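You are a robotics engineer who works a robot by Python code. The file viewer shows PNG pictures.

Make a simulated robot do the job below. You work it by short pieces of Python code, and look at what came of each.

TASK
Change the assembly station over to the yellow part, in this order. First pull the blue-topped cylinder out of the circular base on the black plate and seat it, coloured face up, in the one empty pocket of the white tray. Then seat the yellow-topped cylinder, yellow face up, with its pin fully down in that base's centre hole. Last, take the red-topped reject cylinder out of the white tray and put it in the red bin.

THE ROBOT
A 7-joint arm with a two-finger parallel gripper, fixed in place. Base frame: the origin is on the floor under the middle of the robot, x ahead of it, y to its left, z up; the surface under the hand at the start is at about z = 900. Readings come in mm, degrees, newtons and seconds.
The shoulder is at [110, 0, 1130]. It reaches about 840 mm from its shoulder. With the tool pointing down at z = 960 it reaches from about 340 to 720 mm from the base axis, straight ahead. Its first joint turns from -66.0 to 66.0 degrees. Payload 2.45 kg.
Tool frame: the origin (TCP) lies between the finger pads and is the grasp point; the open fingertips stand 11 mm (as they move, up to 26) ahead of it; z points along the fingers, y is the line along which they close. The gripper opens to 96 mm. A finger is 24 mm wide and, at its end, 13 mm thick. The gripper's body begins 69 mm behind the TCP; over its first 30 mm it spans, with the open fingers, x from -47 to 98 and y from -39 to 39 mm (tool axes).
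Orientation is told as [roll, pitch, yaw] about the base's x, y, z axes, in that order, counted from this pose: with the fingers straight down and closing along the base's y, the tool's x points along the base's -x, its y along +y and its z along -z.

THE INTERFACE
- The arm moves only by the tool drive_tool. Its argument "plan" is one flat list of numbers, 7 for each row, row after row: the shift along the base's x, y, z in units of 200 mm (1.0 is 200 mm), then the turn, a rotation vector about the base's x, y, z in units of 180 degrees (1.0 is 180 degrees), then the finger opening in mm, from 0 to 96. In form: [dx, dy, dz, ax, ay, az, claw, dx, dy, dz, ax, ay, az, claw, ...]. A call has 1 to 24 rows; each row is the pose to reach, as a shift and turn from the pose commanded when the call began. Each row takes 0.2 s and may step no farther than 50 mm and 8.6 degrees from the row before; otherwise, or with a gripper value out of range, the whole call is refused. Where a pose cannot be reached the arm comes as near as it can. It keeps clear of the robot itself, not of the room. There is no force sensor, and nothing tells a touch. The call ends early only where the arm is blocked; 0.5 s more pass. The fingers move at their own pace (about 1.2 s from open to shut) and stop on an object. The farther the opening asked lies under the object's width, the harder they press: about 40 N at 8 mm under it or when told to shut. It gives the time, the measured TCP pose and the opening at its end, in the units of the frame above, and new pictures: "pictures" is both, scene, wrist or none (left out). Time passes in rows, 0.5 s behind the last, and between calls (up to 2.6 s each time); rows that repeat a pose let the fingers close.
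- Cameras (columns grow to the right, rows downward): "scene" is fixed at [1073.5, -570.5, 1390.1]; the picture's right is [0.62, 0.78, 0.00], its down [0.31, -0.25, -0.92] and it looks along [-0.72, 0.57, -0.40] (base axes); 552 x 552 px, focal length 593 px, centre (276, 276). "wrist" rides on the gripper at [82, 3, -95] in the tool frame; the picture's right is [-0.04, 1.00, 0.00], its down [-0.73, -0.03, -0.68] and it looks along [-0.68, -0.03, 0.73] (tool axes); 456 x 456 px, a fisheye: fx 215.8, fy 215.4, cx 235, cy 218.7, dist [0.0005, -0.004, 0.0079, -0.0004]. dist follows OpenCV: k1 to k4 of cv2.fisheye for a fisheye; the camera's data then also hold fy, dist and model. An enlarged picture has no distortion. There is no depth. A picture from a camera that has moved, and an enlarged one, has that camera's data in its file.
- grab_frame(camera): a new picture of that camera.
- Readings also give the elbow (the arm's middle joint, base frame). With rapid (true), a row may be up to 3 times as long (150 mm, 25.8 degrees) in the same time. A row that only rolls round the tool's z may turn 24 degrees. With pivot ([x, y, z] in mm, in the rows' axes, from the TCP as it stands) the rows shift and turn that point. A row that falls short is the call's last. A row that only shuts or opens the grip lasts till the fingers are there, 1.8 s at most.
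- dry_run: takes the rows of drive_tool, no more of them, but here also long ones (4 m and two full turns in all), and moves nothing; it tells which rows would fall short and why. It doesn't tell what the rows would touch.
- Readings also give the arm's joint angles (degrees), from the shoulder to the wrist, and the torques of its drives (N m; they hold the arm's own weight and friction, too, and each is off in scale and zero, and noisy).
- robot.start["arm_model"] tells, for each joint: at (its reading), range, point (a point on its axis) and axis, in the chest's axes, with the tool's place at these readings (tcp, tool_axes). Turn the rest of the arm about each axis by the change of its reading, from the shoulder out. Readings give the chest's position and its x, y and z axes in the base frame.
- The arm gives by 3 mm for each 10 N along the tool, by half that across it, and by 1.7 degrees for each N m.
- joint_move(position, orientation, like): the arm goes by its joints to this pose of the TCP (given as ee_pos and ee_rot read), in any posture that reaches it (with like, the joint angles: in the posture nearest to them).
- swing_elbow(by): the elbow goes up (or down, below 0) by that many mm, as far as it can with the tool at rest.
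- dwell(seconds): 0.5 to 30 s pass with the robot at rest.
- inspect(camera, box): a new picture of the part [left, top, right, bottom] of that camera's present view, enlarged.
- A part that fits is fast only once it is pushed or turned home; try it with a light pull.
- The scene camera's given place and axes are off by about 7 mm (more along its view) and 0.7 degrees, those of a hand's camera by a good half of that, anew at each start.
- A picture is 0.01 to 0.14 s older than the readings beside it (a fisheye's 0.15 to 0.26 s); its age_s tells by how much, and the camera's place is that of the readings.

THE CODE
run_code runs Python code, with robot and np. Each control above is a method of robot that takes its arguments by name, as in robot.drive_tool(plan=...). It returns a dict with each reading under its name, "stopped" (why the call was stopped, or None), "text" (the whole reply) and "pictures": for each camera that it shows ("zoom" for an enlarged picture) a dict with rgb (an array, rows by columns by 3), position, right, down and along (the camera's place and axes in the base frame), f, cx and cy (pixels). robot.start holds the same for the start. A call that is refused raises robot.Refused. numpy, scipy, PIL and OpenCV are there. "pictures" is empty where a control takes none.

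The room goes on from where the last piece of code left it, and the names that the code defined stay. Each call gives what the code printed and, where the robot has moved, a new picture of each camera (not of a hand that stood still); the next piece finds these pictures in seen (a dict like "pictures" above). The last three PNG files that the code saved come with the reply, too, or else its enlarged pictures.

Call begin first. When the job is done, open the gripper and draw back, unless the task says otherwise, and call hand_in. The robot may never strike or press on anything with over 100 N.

Request:
begin()

```text
The code runs in /workdir/runs/start0.
time: 0.0
ee_pos: [390.1, -262.4, 1280.8]
ee_rot: [0.1, -0.1, 0.0]
gripper_width: 96.1
joint angles: [43.3, 11.3, 0.4, 72.9, -0.1, 95.8, -42.9]
joint torques: [0.4, -8.72, -0.21, -4.59, -0.01, 0.06, -0.05]
elbow: [175.9, -62.5, 1440.7]
chest position: [110.3, 0.2, 1129.7]
chest axes: [[1.0, -0.0002, 0.0], [0.0002, 1.0, 0.0], [0.0, 0.0, 1.0]]
at 0 s; pictures: scene, wrist
```

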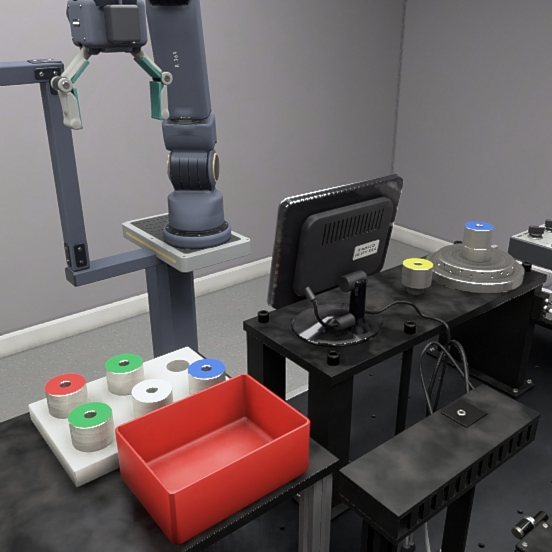

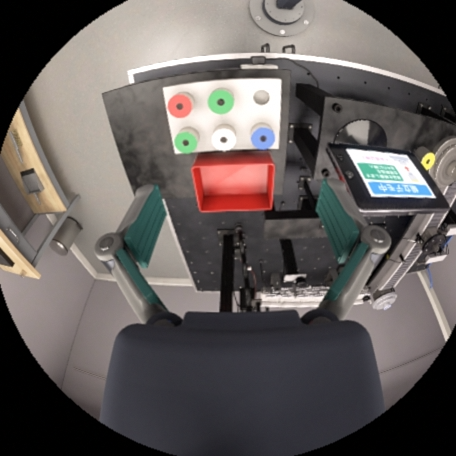

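```python
import numpy as np, cv2, json
from PIL import Image
s=robot.start
print(s.keys())
print(s['arm_model'])
for k,v in s['pictures'].items():
    print(k,{a:b for a,b in v.items() if a!='rgb'})
r=robot.inspect(camera='scene',box=[390,190,540,340])
Image.fromarray(r['pictures']['zoom']['rgb']).save('a.png')
print(r['text'])
print({a:b for a,b in r['pictures']['zoom'].items() if a!='rgb'})
r=robot.inspect(camera='scene',box=[20,300,260,540])
Image.fromarray(r['pictures']['zoom']['rgb']).save('b.png')
r=robot.inspect(camera='wrist',box=[150,60,310,220])
Image.fromarray(r['pictures']['zoom']['rgb']).save('c.png')
print({a:b for a,b in r['pictures']['zoom'].items() if a!='rgb'})
```

```text
dict_keys(['stopped', 'text', 'time', 'ee_pos', 'ee_rot', 'gripper_width', 'joint angles', 'joint torques', 'elbow', 'chest position', 'chest axes', 'pictures', 'arm_model'])
{'at': [43.33, 11.35, 0.42, 72.88, -0.09, 95.77, -42.91], 'range': [[-64.0, 64.0], [-84.0, 118.0], [-147.0, 147.0], [2.0, 147.0], [-164.0, 164.0], [-115.0, 115.0], [-172.0, 172.0]], 'point': [[0.0, 0.0, -116.0], [0.0, 0.0, 0.0], [13.8, -13.1, 94.8], [66.1, -62.1, 310.6], [133.4, -124.7, 347.9], [280.8, -261.9, 368.2], [280.8, -261.9, 303.2]], 'axis': [[0.0, 0.0, -1.0], [0.6862, 0.7274, 0.0], [0.1431, -0.135, 0.9804], [0.681, 0.7323, 0.0014], [0.7285, -0.6777, 0.1006], [0.6811, 0.7322, -0.0001], [0.0, -0.0001, -1.0]], 'slides': [False, False, False, False, False, False, False], 'tcp': [280.8, -261.9, 151.6], 'tool_axes': [[-1.0, 0.0003, 0.0], [0.0003, 1.0, -0.0001], [0.0, -0.0001, -1.0]]}
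scene {'position': array([1073.5, -570.5, 1390.1]), 'right': array([0.6233, 0.782 , 0.    ]), 'down': array([ 0.313 , -0.2495, -0.9164]), 'along': array([-0.7166,  0.5712, -0.4002]), 'f': 592.9, 'cx': 276.0, 'cy': 276.0, 'age_s': 0.083}
wrist {'position': array([ 308.1, -258.2, 1375.5]), 'right': array([ 0.0398,  0.9992, -0.0012]), 'down': array([ 0.733 , -0.0284,  0.6796]), 'along': array([ 0.679 , -0.028 , -0.7335]), 'f': 215.8, 'cx': 235.0, 'cy': 218.7, 'fy': 215.4, 'dist': array([ 0.0005, -0.004 ,  0.0079, -0.0004]), 'model': 'fisheye', 'age_s': 0.227}
3.68 times; it has an f, cx and cy of its own
{'position': array([1073.5, -570.5, 1390.1]), 'right': array([0.6233, 0.782 , 0.    ]), 'down': array([ 0.313 , -0.2495, -0.9164]), 'along': array([-0.7166,  0.5712, -0.4002]), 'f': 2181.9, 'cx': -419.5, 'cy': 316.5, 'age_s': 0.083}
{'position': array([ 308.1, -258.2, 1375.5]), 'right': array([ 0.0398,  0.9992, -0.0012]), 'down': array([ 0.733 , -0.0284,  0.6796]), 'along': array([ 0.679 , -0.028 , -0.7335]), 'f': 465.4, 'cx': 243.9, 'cy': 452.8, 'age_s': 0.227}
at 0 s; pictures: a.png, b.png, c.png
```

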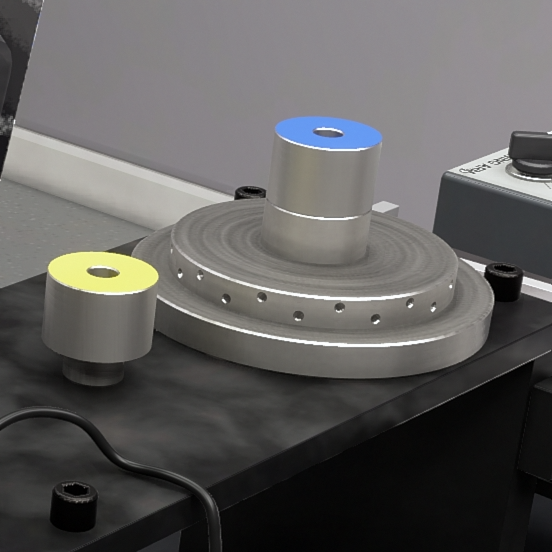

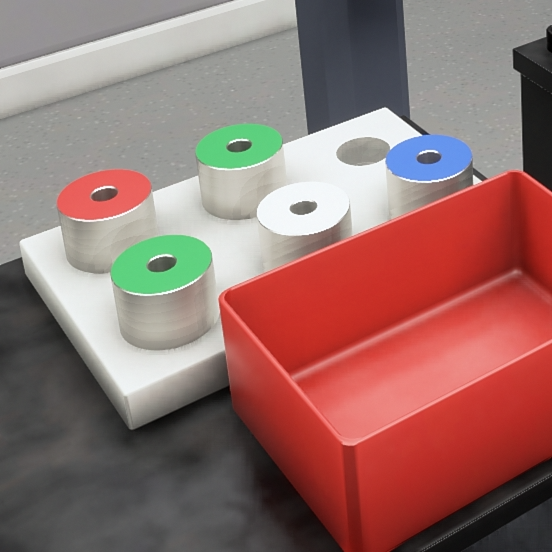

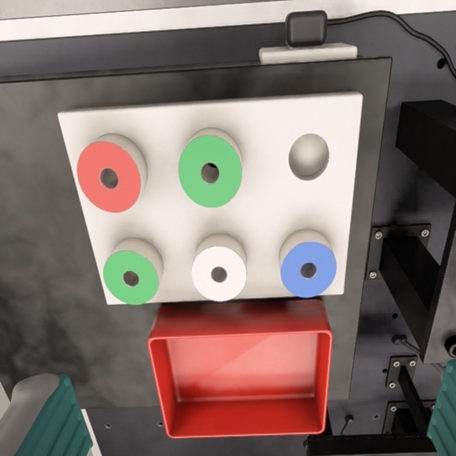

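```python
from scipy.spatial.transform import Rotation as Rot
from scipy.optimize import least_squares
np.set_printoptions(precision=2,suppress=True,linewidth=150)
def ray(p,u,v):
    if p.get('model')=='fisheye':
        x=(u-p['cx'])/p['f']; y=(v-p['cy'])/p['fy']
        td=np.hypot(x,y); k=p['dist']; t=td
        for i in range(20): t=td/(1+k[0]*t**2+k[1]*t**4+k[2]*t**6+k[3]*t**8)
        d=np.array([x/td*np.sin(t),y/td*np.sin(t),np.cos(t)])
    else:
        d=np.array([(u-p['cx'])/p['f'],(v-p['cy'])/p['f'],1.])
    w=d[0]*np.array(p['right'])+d[1]*np.array(p['down'])+d[2]*np.array(p['along'])
    return np.array(p['position'],float),w/np.linalg.norm(w)
def proj(p,X):
    X=np.atleast_2d(X)-p['position']
    x=X@p['right'];y=X@p['down'];z=X@p['along']
    if p.get('model')=='fisheye':
        r=np.hypot(x,y);t=np.arctan2(r,z);k=p['dist']
        td=t*(1+k[0]*t**2+k[1]*t**4+k[2]*t**6+k[3]*t**8)
        return np.c_[p['cx']+p['f']*td*x/r,p['cy']+p['fy']*td*y/r]
    return np.c_[p['cx']+p['f']*x/z,p['cy']+p['f']*y/z]
def tri(rs):
    A=np.zeros((3,3));b=np.zeros(3)
    for o,d in rs:
        M=np.eye(3)-np.outer(d,d);A+=M;b+=M@o
    X=np.linalg.solve(A,b)
    return X,[round(float(np.linalg.norm(np.cross(X-o,d))),1) for o,d in rs]
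def onz(p,u,v,z):
    o,d=ray(p,u,v);return o+d*(z-o[2])/d[2]
S0=s['pictures']['scene'];W0=s['pictures']['wrist']
for n,a,b in [('red',(65.5,384),(179.5,105.5)),('green',(124,363),(221,101.5)),('green2',(90.5,414.5),(186,142)),('white',(152,390.5),(224,139.5)),('blue',(206.5,368.5),(263,138.5)),('pocket',(178,366),(261.5,97)),('yellow',(417.5,263.7),(428,161)),
  ('bin1',(116,428),(192,166)),('bin2',(244,375),(274,164)),('bin3',(310,423),(272,210)),('bin4',(172,493),(199,211)),('mon',(279,203),(327,144)),('mon2',(403,176),(411,153))]:
    print(n,*tri([ray(S0,*a),ray(W0,*b)]))
r=robot.inspect(camera='wrist',box=[300,100,456,256])
Image.fromarray(r['pictures']['zoom']['rgb']).save('a.png')
r=robot.inspect(camera='scene',box=[250,130,552,432])
Image.fromarray(r['pictures']['zoom']['rgb']).save('b.png')
r=robot.inspect(camera='scene',box=[30,0,200,170])
Image.fromarray(r['pictures']['zoom']['rgb']).save('c.png')
```

```text
red [ 393.19 -374.85  950.5 ] [4.0, 4.0]
green [ 392.68 -292.5   950.9 ] [3.8, 3.8]
green2 [ 474.83 -373.94  949.76] [4.8, 4.8]
white [ 474.92 -292.25  950.03] [4.3, 4.3]
blue [ 474.71 -210.53  951.03] [3.5, 3.5]
pocket [ 392.6  -210.48  914.22] [3.3, 3.3]
yellow [477.5  222.75 995.7 ] [1.8, 1.8]
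bin1 [ 529.7  -366.1   959.53] [3.9, 3.9]
bin2 [ 530.73 -186.67  960.22] [4.4, 4.4]
bin3 [ 660.64 -184.3   961.35] [6.1, 6.1]
bin4 [ 659.74 -367.75  961.31] [3.1, 3.1]
mon [ 436.44 -103.61 1131.24] [42.9, 42.9]
mon2 [ 461.95  112.53 1114.02] [66.8, 66.8]
at 0 s; pictures: a.png, b.png, c.png
```

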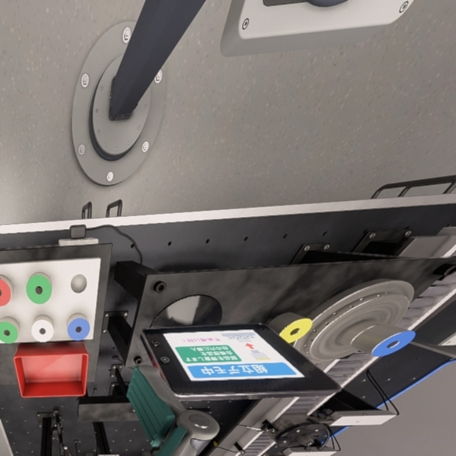

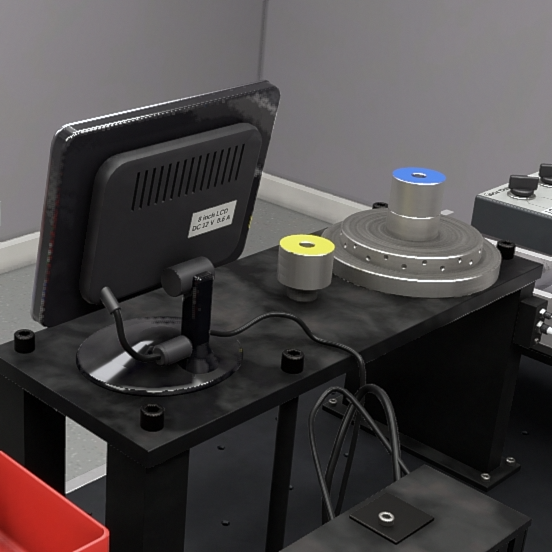

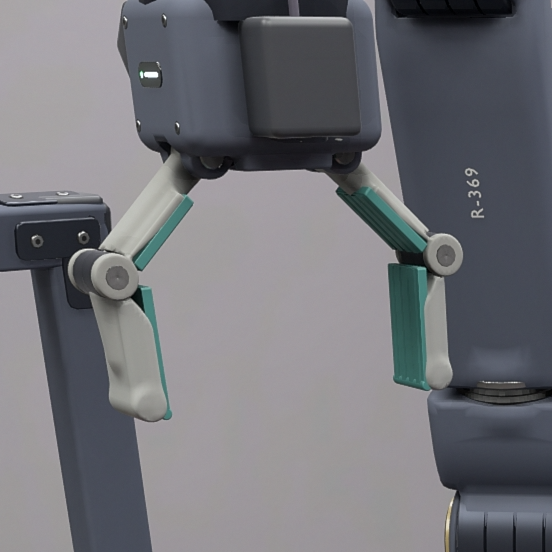

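```python
CMD={'p':np.array(s['ee_pos'],float),'R':Rot.identity(),'g':96.}
LOG=[]
def show(r):
    print('t',r['time'],'pos',r['ee_pos'],'rot',r['ee_rot'],'grip',r['gripper_width'],'stop',r['stopped'],'cmd',CMD['p'])
    print('   q',r['joint angles'],'tq',r['joint torques'])
def go(p=None,rpy=None,g=None,step=35.,astep=6.,hold=0,pictures='none',quiet=False):
    p0=CMD['p'].copy();R0=CMD['R']
    p=p0 if p is None else np.array(p,float)
    R=R0 if rpy is None else (rpy if isinstance(rpy,Rot) else Rot.from_euler('xyz',rpy,degrees=True))
    g=CMD['g'] if g is None else g
    rv=(R*R0.inv()).as_rotvec(degrees=True)
    n=max(1,int(np.ceil(np.linalg.norm(p-p0)/step)),int(np.ceil(np.linalg.norm(rv)/astep)))
    fr=[(i+1)/n for i in range(n)]+[1.]*hold
    f0=0
    while fr:
        ch,fr=fr[:24],fr[24:]
        plan=[]
        for f in ch: plan+=list((p-p0)*(f-f0)/200)+list(rv*(f-f0)/180)+[g]
        r=robot.drive_tool(plan=[float(x) for x in plan],pictures=pictures if not fr else 'none')
        f0=ch[-1]
        CMD['p']=p0+(p-p0)*f0;CMD['R']=Rot.from_rotvec(rv*f0,degrees=True)*R0;CMD['g']=g
        if r['stopped']:
            print('STOPPED',r['text']);break
    LOG.append((CMD['p'].copy(),r))
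    if not quiet: show(r)
    return r
def zoom(cam,box,name=None):
    r=robot.inspect(camera=cam,box=[int(x) for x in box]);z=r['pictures']['zoom']
    if name: Image.fromarray(z['rgb']).save(name)
    return z
print(onz(S0,478,226,1030), onz(S0,478,226,1040))
r=go([400,50,1281],hold=2,pictures='both');W1=r['pictures']['wrist'];Image.fromarray(W1['rgb']).save('a.png')
r=go([400,280,1260],hold=2,pictures='both');W2=r['pictures']['wrist']
```

```text
[ 481.76  387.03 1030.  ] [ 498.2   360.44 1040.  ]
t 2.4 pos [401.1, 51.1, 1282.2] rot [0.0, -0.1, 0.0] grip 96.1 stop None cmd [ 400.   50. 1281.]
   q [17.6, -5.5, 24.9, 91.5, 2.2, 93.5, 7.4] tq [0.82, -5.17, -0.72, -4.38, 0.08, -0.03, -0.08]
t 4.5 pos [402.0, 280.0, 1260.2] rot [0.0, -0.1, -0.1] grip 96.1 stop None cmd [ 400.  280. 1260.]
   q [-11.0, 18.9, 46.4, 72.6, -13.6, 94.1, 54.9] tq [0.76, -8.93, 1.02, -4.31, 0.11, -0.06, -0.05]
at 4 s; pictures: scene, wrist, a.png
```

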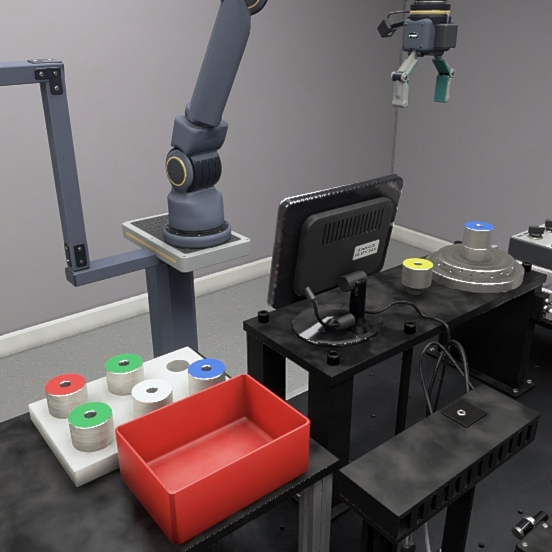

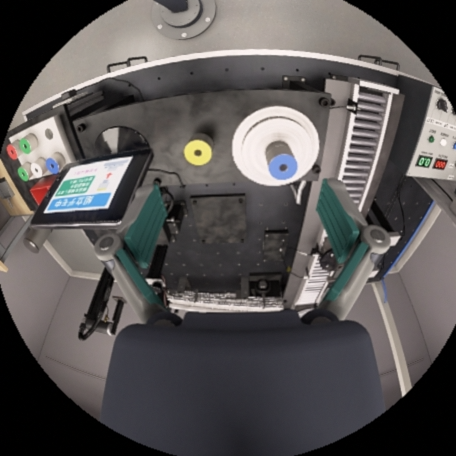

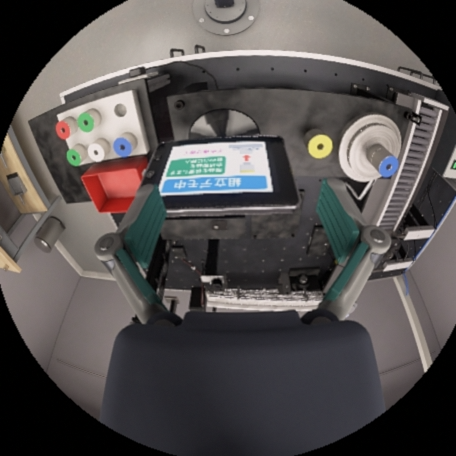

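```python
for n,a,b,c in [('montopR',(300,208),(123,224),(403,176)),('montopL',(150,214),(32,223),(279,203)),('yellow',(320,146),(198,152),(417.5,263.7)),('blue',(389,166),(283,167),(478,226))]:
    print(n,*tri([ray(W1,*a),ray(W2,*b)]),*tri([ray(W1,*a),ray(W2,*b),ray(S0,*c)]))
z=zoom('wrist',[165,90,335,210],'a.png')
print({a:b for a,b in z.items() if a!='rgb'},z['rgb'].shape)
z=zoom('wrist',[245,128,321,204],'b.png')
print({a:b for a,b in z.items() if a!='rgb'},z['rgb'].shape)
z=zoom('wrist',[160,114,236,190],'c.png')
print({a:b for a,b in W2.items() if a!='rgb'})
```

```text
montopR [ 490.64  129.88 1171.36] [1.1, 1.1] [ 495.67  131.14 1168.  ] [0.7, 4.9, 5.0]
montopL [ 479.35  -59.14 1181.2 ] [5.1, 5.1] [ 488.3   -81.56 1165.38] [15.8, 2.4, 13.7]
yellow [ 476.63  210.79 1004.99] [0.5, 0.5] [480.7  212.34 998.3 ] [1.5, 3.3, 2.8]
blue [ 486.16  352.75 1052.71] [0.3, 0.3] [ 494.51  360.53 1039.63] [3.9, 4.7, 3.1]
{'position': array([ 317.9,  283.2, 1353.4]), 'right': array([ 0.04,  1.  , -0.  ]), 'down': array([ 0.73, -0.03,  0.68]), 'along': array([ 0.68, -0.03, -0.73]), 'f': 473.4, 'cx': 182.3, 'cy': 413.6, 'age_s': 0.228} (456, 456, 3)
{'position': array([ 317.9,  283.2, 1353.4]), 'right': array([ 0.04,  1.  , -0.  ]), 'down': array([ 0.73, -0.03,  0.68]), 'along': array([ 0.68, -0.03, -0.73]), 'f': 1119.2, 'cx': -50.2, 'cy': 532.5, 'age_s': 0.228} (456, 456, 3)
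{'position': array([ 317.9,  283.2, 1353.4]), 'right': array([ 0.04,  1.  , -0.  ]), 'down': array([ 0.73, -0.03,  0.68]), 'along': array([ 0.68, -0.03, -0.73]), 'f': 215.8, 'cx': 235.0, 'cy': 218.7, 'fy': 215.4, 'dist': array([ 0.  , -0.  ,  0.01, -0.  ]), 'model': 'fisheye', 'age_s': 0.228}
at 4 s; pictures: a.png, b.png, c.png
```

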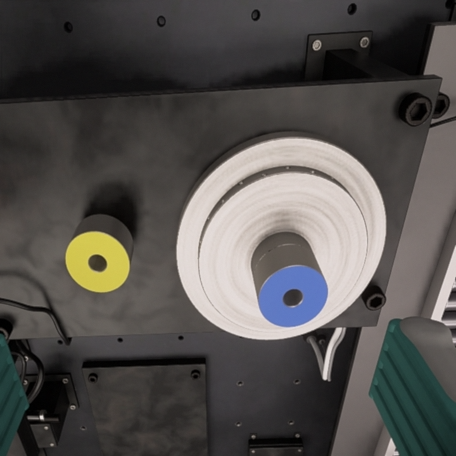

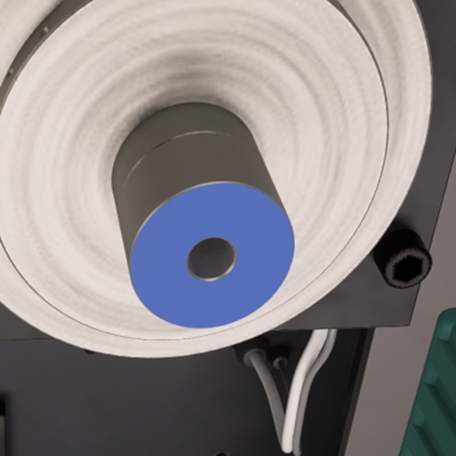

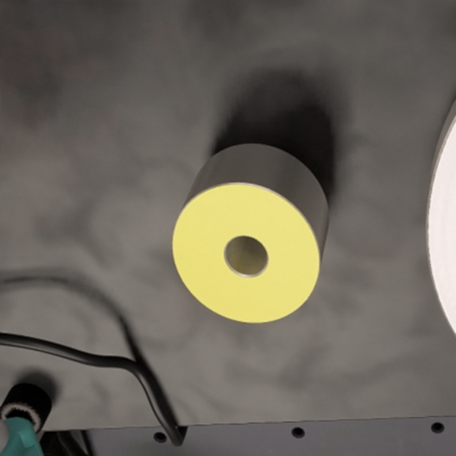

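```python
def cmask(rgb,col):
    a=cv2.GaussianBlur(rgb.astype(np.float32),(0,0),0.8);R,G,B=a[...,0],a[...,1],a[...,2]
    sc={'blue':B-(R+G)/2,'yellow':(R+G)/2-B,'red':R-(G+B)/2,'green':G-(R+B)/2}[col]
    return sc
def rim(z,col,uv):
    sc=cmask(z['rgb'],col)
    m=(sc>35).astype(np.uint8)
    n,lab,st,ce=cv2.connectedComponentsWithStats(m)
    c=[i for i in range(1,n) if st[i,4]>400]
    if not c: return None
    i=min(c,key=lambda i:np.hypot(*(ce[i]-uv)))
    lev=np.median(sc[lab==i])
    m=((sc>lev*0.5)&(cv2.dilate((lab==i).astype(np.uint8),np.ones((7,7)))>0)).astype(np.uint8)
    cs,_=cv2.findContours(m,cv2.RETR_EXTERNAL,cv2.CHAIN_APPROX_NONE)
    c=max(cs,key=len)[:,0,:].astype(float)
    H,Wd=m.shape
    c=c[(c[:,0]>2)&(c[:,1]>2)&(c[:,0]<Wd-3)&(c[:,1]<H-3)]
    from scipy.ndimage import map_coordinates
    cen=c.mean(0);out=[]
    for q in c[::max(1,len(c)//70)]:
        d=(q-cen)/np.linalg.norm(q-cen);t=np.linspace(-4,4,33)
        v=map_coordinates(sc,[q[1]+t*d[1],q[0]+t*d[0]],order=1)
        th=(v[0]+v[-1])/2
        k=np.where((v[:-1]>=th)&(v[1:]<th))[0]
        if len(k) and v[0]-v[-1]>0.5*lev:
            k=k[0];out.append(q+d*(t[k]+0.25*(v[k]-th)/(v[k]-v[k+1])))
    return np.array(out)+0.5
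OBS=[]
EST={'blue':np.array([487,353,1050.]),'yellow':np.array([477,211,1002.])}
def state():
    return LOG[-1][1]
def observe(name,col,X=None,save=None,rad=42,store=True):
    X=EST[name] if X is None else X
    w=robot.grab_frame(camera='wrist')['pictures']['wrist']
    uv=proj(w,X)[0];d=np.linalg.norm(X-w['position'])
    h=max(38,rad/d*216*1.15)
    box=[uv[0]-h,uv[1]-h,uv[0]+h,uv[1]+h]
    if min(box)<0 or max(box)>456: print('out of view',name);return None
    z=zoom('wrist',box,save)
    c=rim(z,col,proj(z,X)[0])
    if c is None or len(c)<20: print('no rim',name);return None
    D=np.array([ray(z,*q)[1] for q in c])
    Rc=np.c_[w['right'],w['down'],w['along']]
    o={'name':name,'D':D@Rc,'Rc':Rc,'pc':np.array(w['position']),'cmd':CMD['p'].copy(),'cR':CMD['R'],'pos':np.array(state()['ee_pos']),'rot':np.array(state()['ee_rot']),'z':z,'c':c}
    if store: OBS.append(o)
    return o
def both():
    for n in ('blue','yellow'): observe(n,n)
both()
for p,y in [([470,330,1240],0),([470,330,1240],45),([470,330,1240],80),([470,330,1240],-45),([470,330,1240],-80),([500,350,1150],0),([420,330,1150],0),([487,353,1110],0)]:
    r=go(p,[0,0,y],hold=3);both()
    if r['stopped']:break
print(len(OBS))
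ims=[]
for o in OBS:
    im=o['z']['rgb'].copy()
    for q in o['c']: cv2.circle(im,(int(q[0]),int(q[1])),2,(255,0,0),-1)
    ims.append(cv2.resize(im,(228,228)))
while len(ims)%6: ims.append(ims[0]*0)
Image.fromarray(np.vstack([np.hstack(ims[i:i+6]) for i in range(0,len(ims),6)])).save('a.png')
```

```text
t 5.7 pos [470.7, 330.1, 1240.7] rot [0.1, -0.1, 0.0] grip 96.1 stop None cmd [ 470.  330. 1240.]
   q [-24.0, 36.9, 41.8, 48.7, -24.1, 101.0, 54.7] tq [0.94, -12.86, 1.69, -3.76, 0.06, -0.05, -0.01]
t 8.0 pos [470.5, 330.9, 1240.8] rot [0.2, 0.1, 45.1] grip 96.1 stop None cmd [ 470.  330. 1240.]
   q [-21.7, 38.5, 48.4, 48.4, -28.4, 102.1, 11.5] tq [0.26, -12.2, 1.81, -3.76, 0.06, 0.06, 0.03]
t 9.9 pos [471.6, 330.3, 1240.7] rot [0.1, 0.0, 79.9] grip 96.1 stop None cmd [ 470.  330. 1240.]
   q [-19.3, 40.6, 56.2, 48.2, -33.7, 103.7, -21.0] tq [0.37, -12.25, 2.01, -3.47, -0.02, 0.03, -0.04]
out of view yellow
t 14.8 pos [470.2, 330.6, 1241.0] rot [-0.1, 0.0, -45.1] grip 96.1 stop None cmd [ 470.  330. 1240.]
   q [-27.8, 35.5, 32.6, 48.3, -18.5, 100.3, 97.0] tq [0.47, -12.49, 1.39, -4.35, 0.03, 0.03, -0.07]
t 16.7 pos [470.6, 330.4, 1240.9] rot [-0.2, 0.0, -79.9] grip 96.1 stop None cmd [ 470.  330. 1240.]
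   q [-30.9, 34.7, 25.2, 47.8, -14.2, 99.9, 129.6] tq [0.31, -12.47, 0.72, -4.39, 0.03, 0.02, -0.05]
t 20.2 pos [501.1, 351.0, 1149.8] rot [0.0, 0.2, 0.0] grip 96.1 stop None cmd [ 500.  350. 1150.]
   q [-24.0, 43.7, 39.2, 55.0, -25.8, 88.8, 55.2] tq [0.3, -13.16, 1.85, -4.41, 0.02, 0.09, -0.03]
t 21.5 pos [420.2, 331.4, 1150.4] rot [0.1, 0.1, -0.1] grip 96.1 stop None cmd [ 420.  330. 1150.]
   q [-17.6, 29.9, 44.6, 79.8, -20.8, 78.8, 62.5] tq [0.09, -9.91, 1.67, -4.74, 0.01, 0.15, -0.06]
t 22.8 pos [489.3, 352.6, 1109.9] rot [0.0, 0.2, -0.1] grip 96.1 stop None cmd [ 487.  353. 1110.]
   q [-22.5, 43.3, 39.7, 64.6, -26.3, 80.8, 58.3] tq [0.45, -13.11, 1.83, -3.96, -0.02, -0.01, 0.01]
17
at 23 s; pictures: scene, wrist, a.png
```

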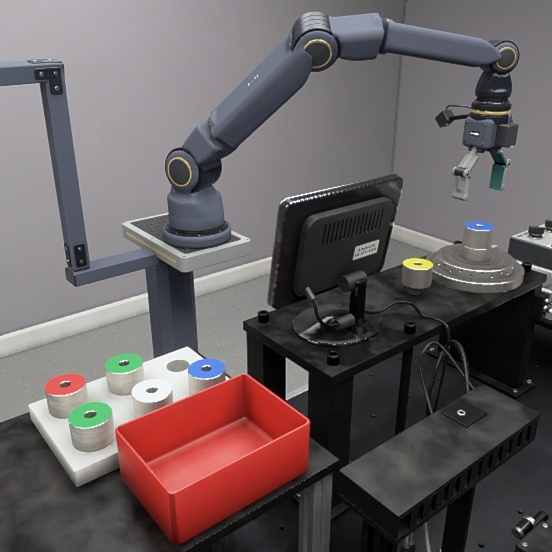

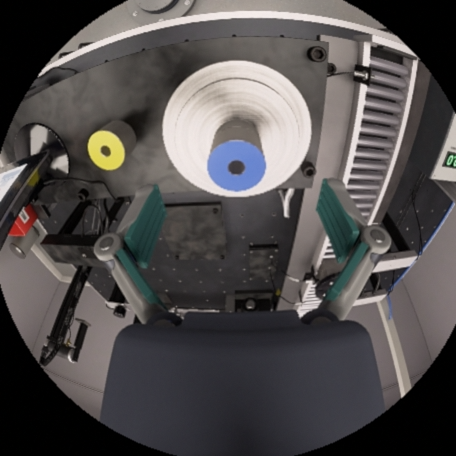

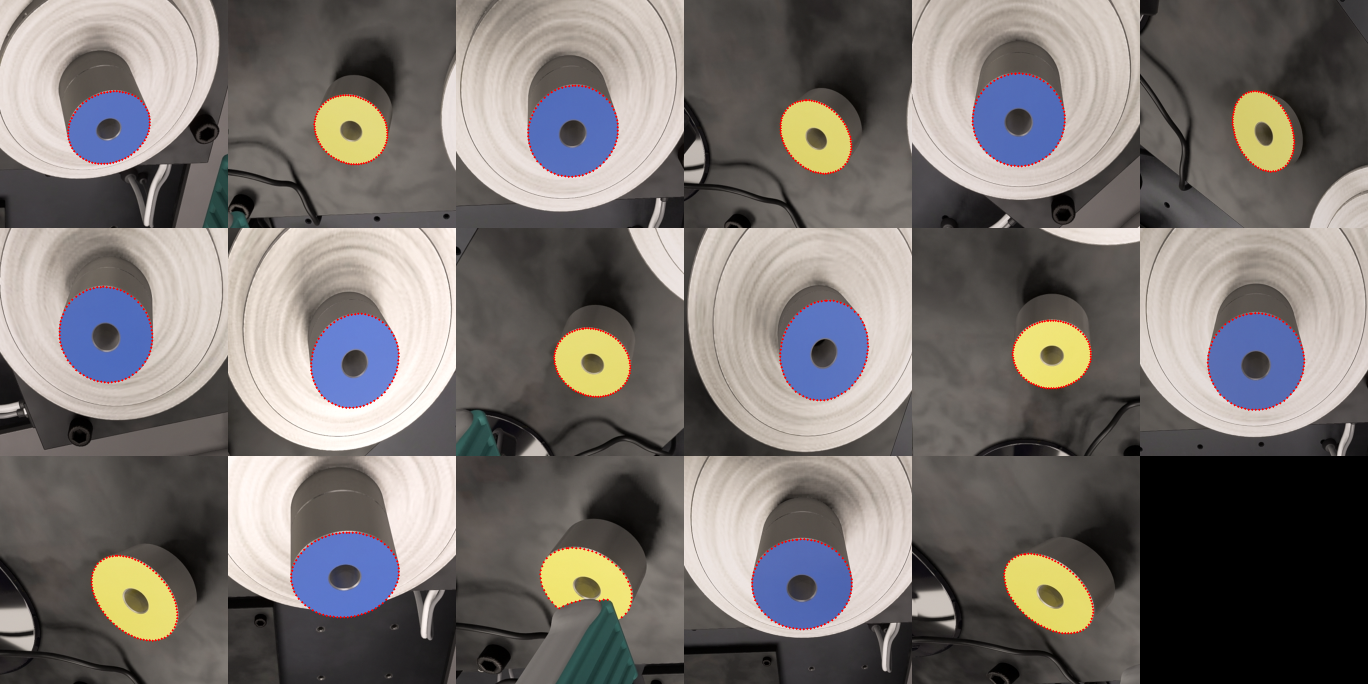

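```python
del OBS[14]
CAL={'r':np.zeros(3),'t':np.zeros(3)}
def bundle(obs,names,verbose=True,sp=0.55,sr=0.09):
    n=len(obs)
    x0=np.r_[CAL['r'],CAL['t'],24.5,np.concatenate([EST[k] for k in names]),np.zeros(6*n)]
    def res(x):
        dR=Rot.from_rotvec(x[:3],degrees=True).as_matrix();dt=x[3:6];R=x[6]
        out=[x[:3]/0.4,x[3:6]/3.]
        for i,o in enumerate(obs):
            C=x[7+3*names.index(o['name']):][:3]
            e=x[7+3*len(names)+6*o['vid']:][:6]
            E=Rot.from_rotvec(e[3:],degrees=True).as_matrix()
            pc=o['pos']+e[:3]+E@(o['pc']-o['pos']+o['Rc']@dt)
            D=o['D']@(E@o['Rc']@dR).T
            P=pc+D*((C[2]-pc[2])/D[:,2])[:,None]
            out.append((np.linalg.norm(P[:,:2]-C[:2],axis=1)-R)/0.25)
        ee=x[7+3*len(names):].reshape(-1,6)
        out+= [ee[:,:3].ravel()/sp,ee[:,3:].ravel()/sr]
        return np.concatenate(out)
    keys=[]
    for o in obs:
        k=tuple(o['pc'])
        if k not in keys: keys.append(k)
        o['vid']=keys.index(k)
    x0=x0[:7+3*len(names)+6*len(keys)]
    f=least_squares(res,x0,loss='soft_l1',f_scale=2.)
    sd=np.sqrt(np.diag(np.linalg.inv(f.jac.T@f.jac)))
    x=f.x;CAL['r']=x[:3];CAL['t']=x[3:6];CAL['R']=x[6]
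    print('rot',x[:3],sd[:3],'t',x[3:6],sd[3:6],'R',x[6],sd[6],'rms',np.sqrt(np.mean(f.fun**2)))
    for i,k in enumerate(names):
        EST[k]=x[7+3*i:10+3*i];print(k,EST[k],sd[7+3*i:10+3*i])
    if verbose:
        for j,k in enumerate(keys):
            o=[o for o in obs if o['vid']==j][0];e=x[7+3*len(names)+6*j:][:6]
            print(o['cmd'],'read-cmd',o['pos']-o['cmd'],'fit-cmd',o['pos']+e[:3]-o['cmd'],e[3:])
    return f
f=bundle(OBS,['blue','yellow'])
```

```text
rot [-0.18 -0.7   0.09] [0.06 0.2  0.22] t [-2.36  3.33  3.03] [0.6  2.48 2.67] R 24.739943565459544 0.08083183226060438 rms 0.2146241231123992
blue [ 498.96  349.74 1043.77] [0.37 0.39 3.7 ]
yellow [ 484.52  203.5  1004.36] [0.73 0.54 3.74]
[ 400.  280. 1260.] read-cmd [2.  0.  0.2] fit-cmd [2.   0.14 0.37] [-0.01 -0.07  0.16]
[ 470.  330. 1240.] read-cmd [0.7 0.1 0.7] fit-cmd [ 1.09 -0.38  0.54] [-0.03 -0.01  0.01]
[ 470.  330. 1240.] read-cmd [0.5 0.9 0.8] fit-cmd [ 0.66  0.44 -0.57] [ 0.13 -0.04  0.  ]
[ 470.  330. 1240.] read-cmd [1.6 0.3 0.7] fit-cmd [1.44 0.33 1.09] [0.02 0.   0.  ]
[ 470.  330. 1240.] read-cmd [0.2 0.6 1. ] fit-cmd [0.61 1.22 1.08] [ 0.08  0.01 -0.11]
[ 470.  330. 1240.] read-cmd [0.6 0.4 0.9] fit-cmd [-0.12  0.07  0.81] [0.02 0.06 0.06]
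[ 500.  350. 1150.] read-cmd [ 1.1  1.  -0.2] fit-cmd [1.4  1.87 0.17] [ 0.05  0.03 -0.17]
[ 420.  330. 1150.] read-cmd [0.2 1.4 0.4] fit-cmd [-0.25  0.75  0.6 ] [-0.02  0.01 -0.02]
[ 487.  353. 1110.] read-cmd [ 2.3 -0.4 -0.1] fit-cmd [ 2.28 -0.04 -0.16] [-0.05  0.07  0.02]
at 23 s; pictures: none, as the robot has not moved
```

```python
go([487,353,1180],[0,0,0],quiet=True)
for p,y in [([480,340,1180],[0,28,0]),([480,340,1180],[0,-25,0]),([480,340,1180],[-25,0,0]),([480,360,1200],[18,0,0]),([499,350,1130],[0,0,60]),([499,350,1130],[0,0,-60]),([499,350,1130],[0,0,0])]:
    r=go(p,y,hold=4)
    if r['stopped']:break
    observe('blue','blue')
    if y[2]<=0 and y[0]==0 and y[1]>=0: observe('yellow','yellow')
def sheet(obs,name='a.png'):
    ims=[]
    for o in obs:
        im=o['z']['rgb'].copy()
        for q in o['c']: cv2.circle(im,(int(q[0]),int(q[1])),2,(255,0,0),-1)
        ims.append(cv2.resize(im,(228,228)))
    while len(ims)%5: ims.append(ims[0]*0)
    Image.fromarray(np.vstack([np.hstack(ims[i:i+5]) for i in range(0,len(ims),5)])).save(name)
sheet(OBS[16:])
f=bundle(OBS,['blue','yellow'])
```

```text
t 25.1 pos [482.0, 343.9, 1181.4] rot [0.2, 19.8, 0.0] grip 96.1 stop None cmd [ 480.  340. 1180.]
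   q [-32.3, 54.0, 22.8, 26.0, -4.0, 115.6, 47.2] tq [0.03, -14.16, 0.97, -4.07, 0.22, 0.41, 0.0]
t 27.7 pos [480.6, 344.0, 1180.8] rot [0.2, -33.5, 0.2] grip 96.1 stop None cmd [ 480.  340. 1180.]
   q [-48.9, 19.5, 6.3, 88.3, -35.2, 56.3, 70.1] tq [0.48, -10.51, -0.11, -5.25, -0.5, -0.2, -0.06]
t 29.8 pos [482.8, 343.4, 1179.8] rot [-24.8, -7.9, 3.6] grip 96.1 stop None cmd [ 480.  340. 1180.]
   q [-49.4, 47.1, 7.0, 39.6, -27.5, 107.3, 47.8] tq [0.49, -14.83, -0.31, -3.93, -0.44, 0.29, -0.02]
t 32.3 pos [481.5, 363.5, 1199.4] rot [18.3, -8.1, -2.8] grip 96.1 stop None cmd [ 480.  360. 1200.]
   q [-29.4, 23.8, 17.5, 74.7, -0.3, 63.5, 45.8] tq [0.47, -11.03, 0.62, -5.33, 0.14, -0.33, -0.03]
t 35.4 pos [501.5, 354.0, 1129.8] rot [0.5, -8.4, 60.1] grip 96.1 stop None cmd [ 499.  350. 1130.]
   q [-25.8, 35.6, 25.9, 69.2, -13.1, 70.3, -10.1] tq [0.52, -13.0, 1.26, -4.56, 0.05, -0.18, 0.01]
t 40.3 pos [500.3, 353.5, 1131.1] rot [-0.1, -8.4, -59.7] grip 96.1 stop None cmd [ 499.  350. 1130.]
   q [-47.0, 41.9, -3.1, 54.8, -6.1, 85.6, 104.9] tq [0.62, -14.07, -0.49, -4.59, -0.17, 0.04, -0.06]
t 43.4 pos [500.8, 353.0, 1130.6] rot [0.1, -8.5, 0.0] grip 96.1 stop None cmd [ 499.  350. 1130.]
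   q [-39.4, 35.0, 8.9, 67.3, -11.9, 72.4, 49.5] tq [0.37, -13.04, 0.1, -4.88, -0.11, -0.08, 0.02]
rot [-0.12 -0.69  0.13] [0.05 0.11 0.12] t [-2.4   1.81  5.67] [0.4  0.57 0.61] R 24.629847249776958 0.06855109929558464 rms 0.9318527498313128
blue [ 498.79  349.5  1041.85] [0.27 0.28 0.84]
yellow [ 484.41  203.83 1002.34] [0.46 0.46 0.92]
[ 400.  280. 1260.] read-cmd [2.  0.  0.2] fit-cmd [2.15 0.13 0.29] [-0.01 -0.07  0.16]
[ 470.  330. 1240.] read-cmd [0.7 0.1 0.7] fit-cmd [ 1.02 -0.59  0.43] [-0.04 -0.    0.02]
[ 470.  330. 1240.] read-cmd [0.5 0.9 0.8] fit-cmd [ 0.66  0.18 -0.71] [ 0.13 -0.04  0.01]
[ 470.  330. 1240.] read-cmd [1.6 0.3 0.7] fit-cmd [1.47 0.16 1.03] [ 0.  0. -0.]
[ 470.  330. 1240.] read-cmd [0.2 0.6 1. ] fit-cmd [0.5  1.1  0.95] [ 0.06  0.02 -0.09]
[ 470.  330. 1240.] read-cmd [0.6 0.4 0.9] fit-cmd [-0.22  0.    0.66] [0.01 0.07 0.07]
[ 500.  350. 1150.] read-cmd [ 1.1  1.  -0.2] fit-cmd [1.12 1.6  0.38] [ 0.05  0.03 -0.16]
[ 420.  330. 1150.] read-cmd [0.2 1.4 0.4] fit-cmd [-0.24  0.61  0.86] [-0.03 -0.01 -0.02]
[ 487.  353. 1110.] read-cmd [ 2.3 -0.4 -0.1] fit-cmd [ 2.01 -0.29  0.22] [-0.05  0.05  0.02]
[ 480.  340. 1180.] read-cmd [2.  3.9 1.4] fit-cmd [1.51 3.83 1.27] [ 0.05 -0.04  0.03]
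[ 480.  340. 1180.] read-cmd [0.6 4.  0.8] fit-cmd [0.21 4.98 0.84] [0.04 0.05 0.01]
[ 480.  340. 1180.] read-cmd [ 2.8  3.4 -0.2] fit-cmd [ 2.52  3.6  -0.26] [0.   0.01 0.  ]
[ 480.  360. 1200.] read-cmd [ 1.5  3.5 -0.6] fit-cmd [ 1.89  3.54 -0.95] [ 0.   -0.02  0.  ]
[ 499.  350. 1130.] read-cmd [ 2.5  4.  -0.2] fit-cmd [ 3.25  4.01 -0.09] [-0.   -0.03  0.  ]
[ 499.  350. 1130.] read-cmd [1.3 3.5 1.1] fit-cmd [1.62 2.9  1.91] [ 0.01  0.05 -0.12]
[ 499.  350. 1130.] read-cmd [1.8 3.  0.6] fit-cmd [2.16 3.99 0.05] [0.05 0.01 0.02]
at 43 s; pictures: scene, wrist, a.png
```

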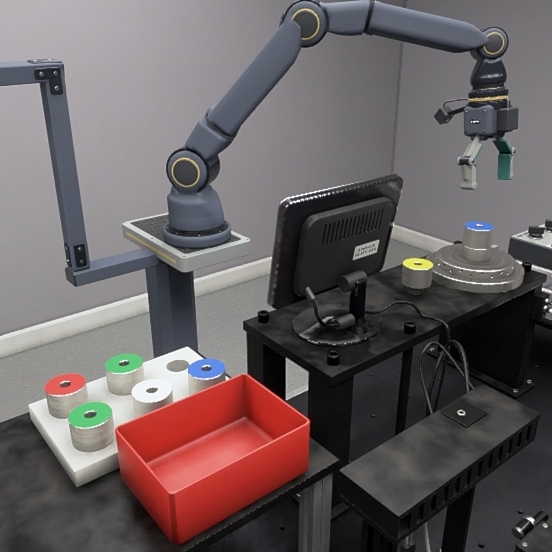

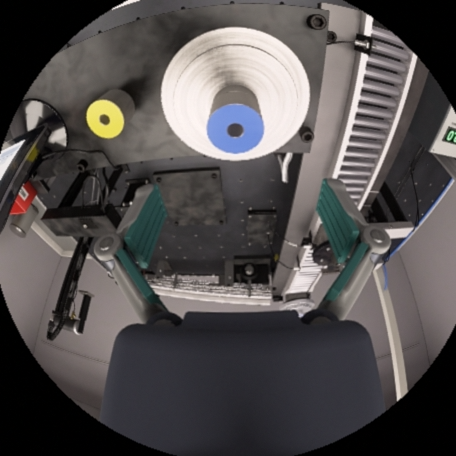

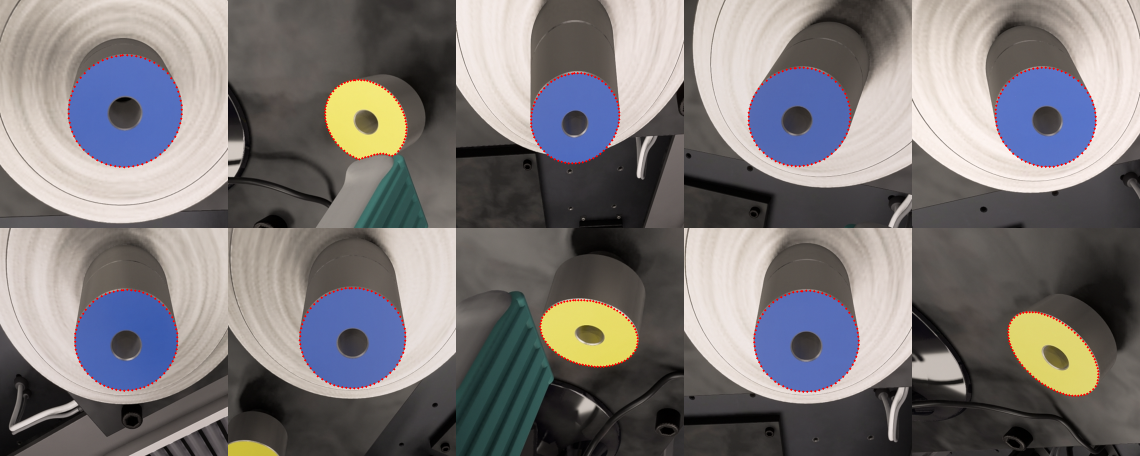

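```python
print(LOG[-7][1]['text'])
print(LOG[-1][1]['text'])
del OBS[17]
f=bundle(OBS,['blue','yellow'],verbose=False)
r=state()
CMD['p']=np.array(r['ee_pos'])-np.array([0.0,0.0,0.3]);CMD['R']=Rot.from_euler('xyz',[0.1,-8.4,0.0],degrees=True)
_go=go
def go(*a,**k):
    r=_go(*a,**k)
    dp=np.array(r['ee_pos'])-CMD['p'];dr=(Rot.from_euler('xyz',r['ee_rot'],degrees=True)*CMD['R'].inv()).as_rotvec(degrees=True)
    if np.linalg.norm(dp)>3 or np.linalg.norm(dr)>0.8 or 'short' in r['text']: print('!! deviation',dp,dr,r['text'][:300])
    return r
r=go([499,350,1110],[0,0,0],hold=3)
observe('blue','blue');observe('yellow','yellow')
r=go([499,350,1090],[0,0,0],hold=3)
observe('blue','blue',save='a.png')
f=bundle(OBS,['blue','yellow'],verbose=False)
```

```text
time: 25.1
ee_pos: [482.0, 343.9, 1181.4]
ee_rot: [0.2, 19.8, 0.0]
gripper_width: 96.1
joint angles: [-32.3, 54.0, 22.8, 26.0, -4.0, 115.6, 47.2]
joint torques: [0.03, -14.16, 0.97, -4.07, 0.22, 0.41, 0.0]
elbow: [337.2, 156.1, 1298.0]
out of reach, approached as far as the arm can: row 4 (row 4: joint 6 at its end (1 is at the shoulder); short by 1.0 mm and 3.0 degrees)
joints allow a turn about the tool's z of: [130.0, -220.0]
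chest position: [110.3, 0.2, 1129.7]
chest axes: [[1.0, 0.0, 0.0], [0.0, 1.0, 0.0], [0.0, 0.0, 1.0]]
time: 43.4
ee_pos: [500.8, 353.0, 1130.6]
ee_rot: [0.1, -8.5, 0.0]
gripper_width: 96.1
joint angles: [-39.4, 35.0, 8.9, 67.3, -11.9, 72.4, 49.5]
joint torques: [0.37, -13.04, 0.1, -4.88, -0.11, -0.08, 0.02]
elbow: [265.6, 138.0, 1380.2]
joints allow a turn about the tool's z of: [140.0, -240.0]
chest position: [110.3, 0.2, 1129.7]
chest axes: [[1.0, 0.0, 0.0], [0.0, 1.0, 0.0], [0.0, 0.0, 1.0]]
rot [-0.13 -0.74  0.15] [0.05 0.13 0.13] t [-2.24  1.77  5.39] [0.44 0.57 0.6 ] R 24.68417255563777 0.06823125530339111 rms 0.21586605477157209
blue [ 498.85  349.51 1041.53] [0.27 0.28 0.83]
yellow [ 484.3   203.61 1002.08] [0.49 0.46 0.91]
t 44.5 pos [498.9, 350.2, 1110.5] rot [-0.2, -0.4, -0.1] grip 96.1 stop None cmd [ 499.  350. 1110.]
   q [-35.2, 39.9, 13.1, 62.7, -8.8, 78.1, 47.1] tq [0.25, -14.15, 0.41, -4.53, -0.01, -0.02, -0.03]
t 45.4 pos [499.3, 349.2, 1088.5] rot [-0.2, -0.4, -0.1] grip 96.1 stop None cmd [ 499.  350. 1090.]
   q [-35.0, 40.4, 12.9, 65.7, -9.0, 74.5, 47.3] tq [0.59, -14.07, 0.34, -4.69, 0.02, 0.03, -0.03]
rot [-0.11 -0.75  0.15] [0.05 0.12 0.13] t [-2.17  1.96  5.52] [0.42 0.57 0.58] R 24.649049950033426 0.05997332723215669 rms 0.21686728169611433
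blue [ 498.75  349.44 1041.87] [0.27 0.27 0.8 ]
yellow [ 484.21  203.73 1002.47] [0.49 0.42 0.86]
at 45 s; pictures: scene, wrist, a.png
```

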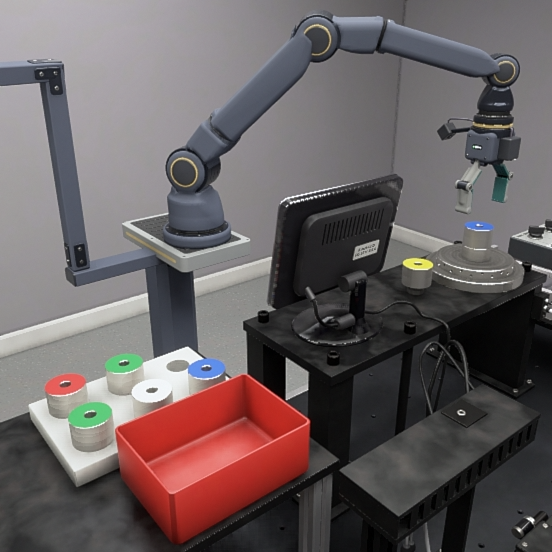

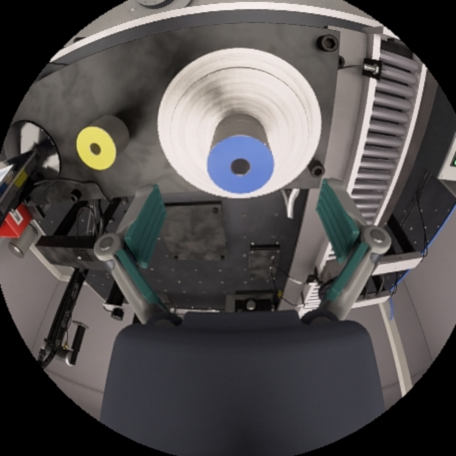

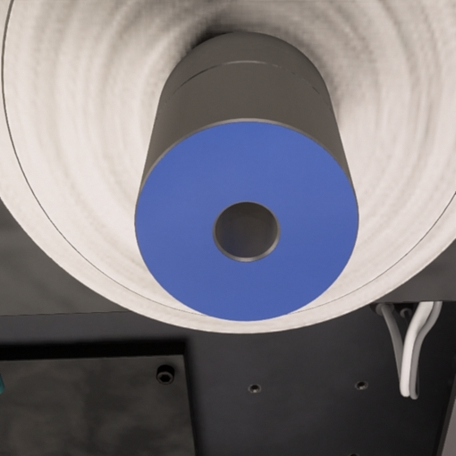

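```python
CMD['R']=Rot.from_euler('xyz',[-0.2,-0.4,-0.1],degrees=True);CMD['p']=CMD['p']+[0,-0.3,-0.5]
SZ0=zoom('scene',[395,205,487,297],'a.png')
SZ1=zoom('scene',[432,205,524,297],'b.png')
go([480,340,1160],[0,0,0]);go([410,300,1260]);go([400,-230,1260]);
r=go([400,-250,1120],hold=3)
EST.update({'red':np.array([398,-380,948.]),'green':np.array([398,-298,948.]),'tblue':np.array([480,-216,948.]),'green2':np.array([480,-380,948.])})
COL={'red':'red','green':'green','tblue':'blue','green2':'green'}
n0=len(OBS)
for k in COL: observe(k,COL[k])
sheet(OBS[n0:],'c.png')
```

```text
t 46.4 pos [480.2, 340.6, 1160.9] rot [0.3, -0.2, 0.0] grip 96.1 stop None cmd [ 480.  340. 1160.]
   q [-35.0, 34.5, 13.5, 62.3, -7.5, 83.8, 47.0] tq [0.08, -12.21, 0.52, -4.84, 0.01, 0.13, 0.01]
t 47.8 pos [410.3, 299.7, 1258.3] rot [0.3, -0.1, 0.0] grip 96.1 stop None cmd [ 410.  300. 1260.]
   q [-34.7, 19.0, 14.7, 67.4, -4.6, 93.9, 48.3] tq [0.21, -9.52, 0.2, -4.9, -0.02, 0.13, -0.03]
t 51.5 pos [399.3, -228.6, 1259.9] rot [0.2, 0.2, 0.1] grip 96.1 stop None cmd [ 400. -230. 1260.]
   q [14.7, 9.2, -27.9, 81.0, 4.3, 91.2, -42.3] tq [0.01, -8.04, -0.35, -4.45, -0.09, -0.03, 0.01]
t 53.3 pos [400.4, -249.6, 1118.9] rot [0.2, 0.2, 0.1] grip 96.1 stop None cmd [ 400. -250. 1120.]
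   q [17.8, 15.0, -27.5, 101.6, 7.5, 65.5, -47.7] tq [0.22, -8.92, -1.04, -4.37, -0.03, 0.05, 0.01]
at 53 s; pictures: scene, wrist, a.png, b.png, c.png
```

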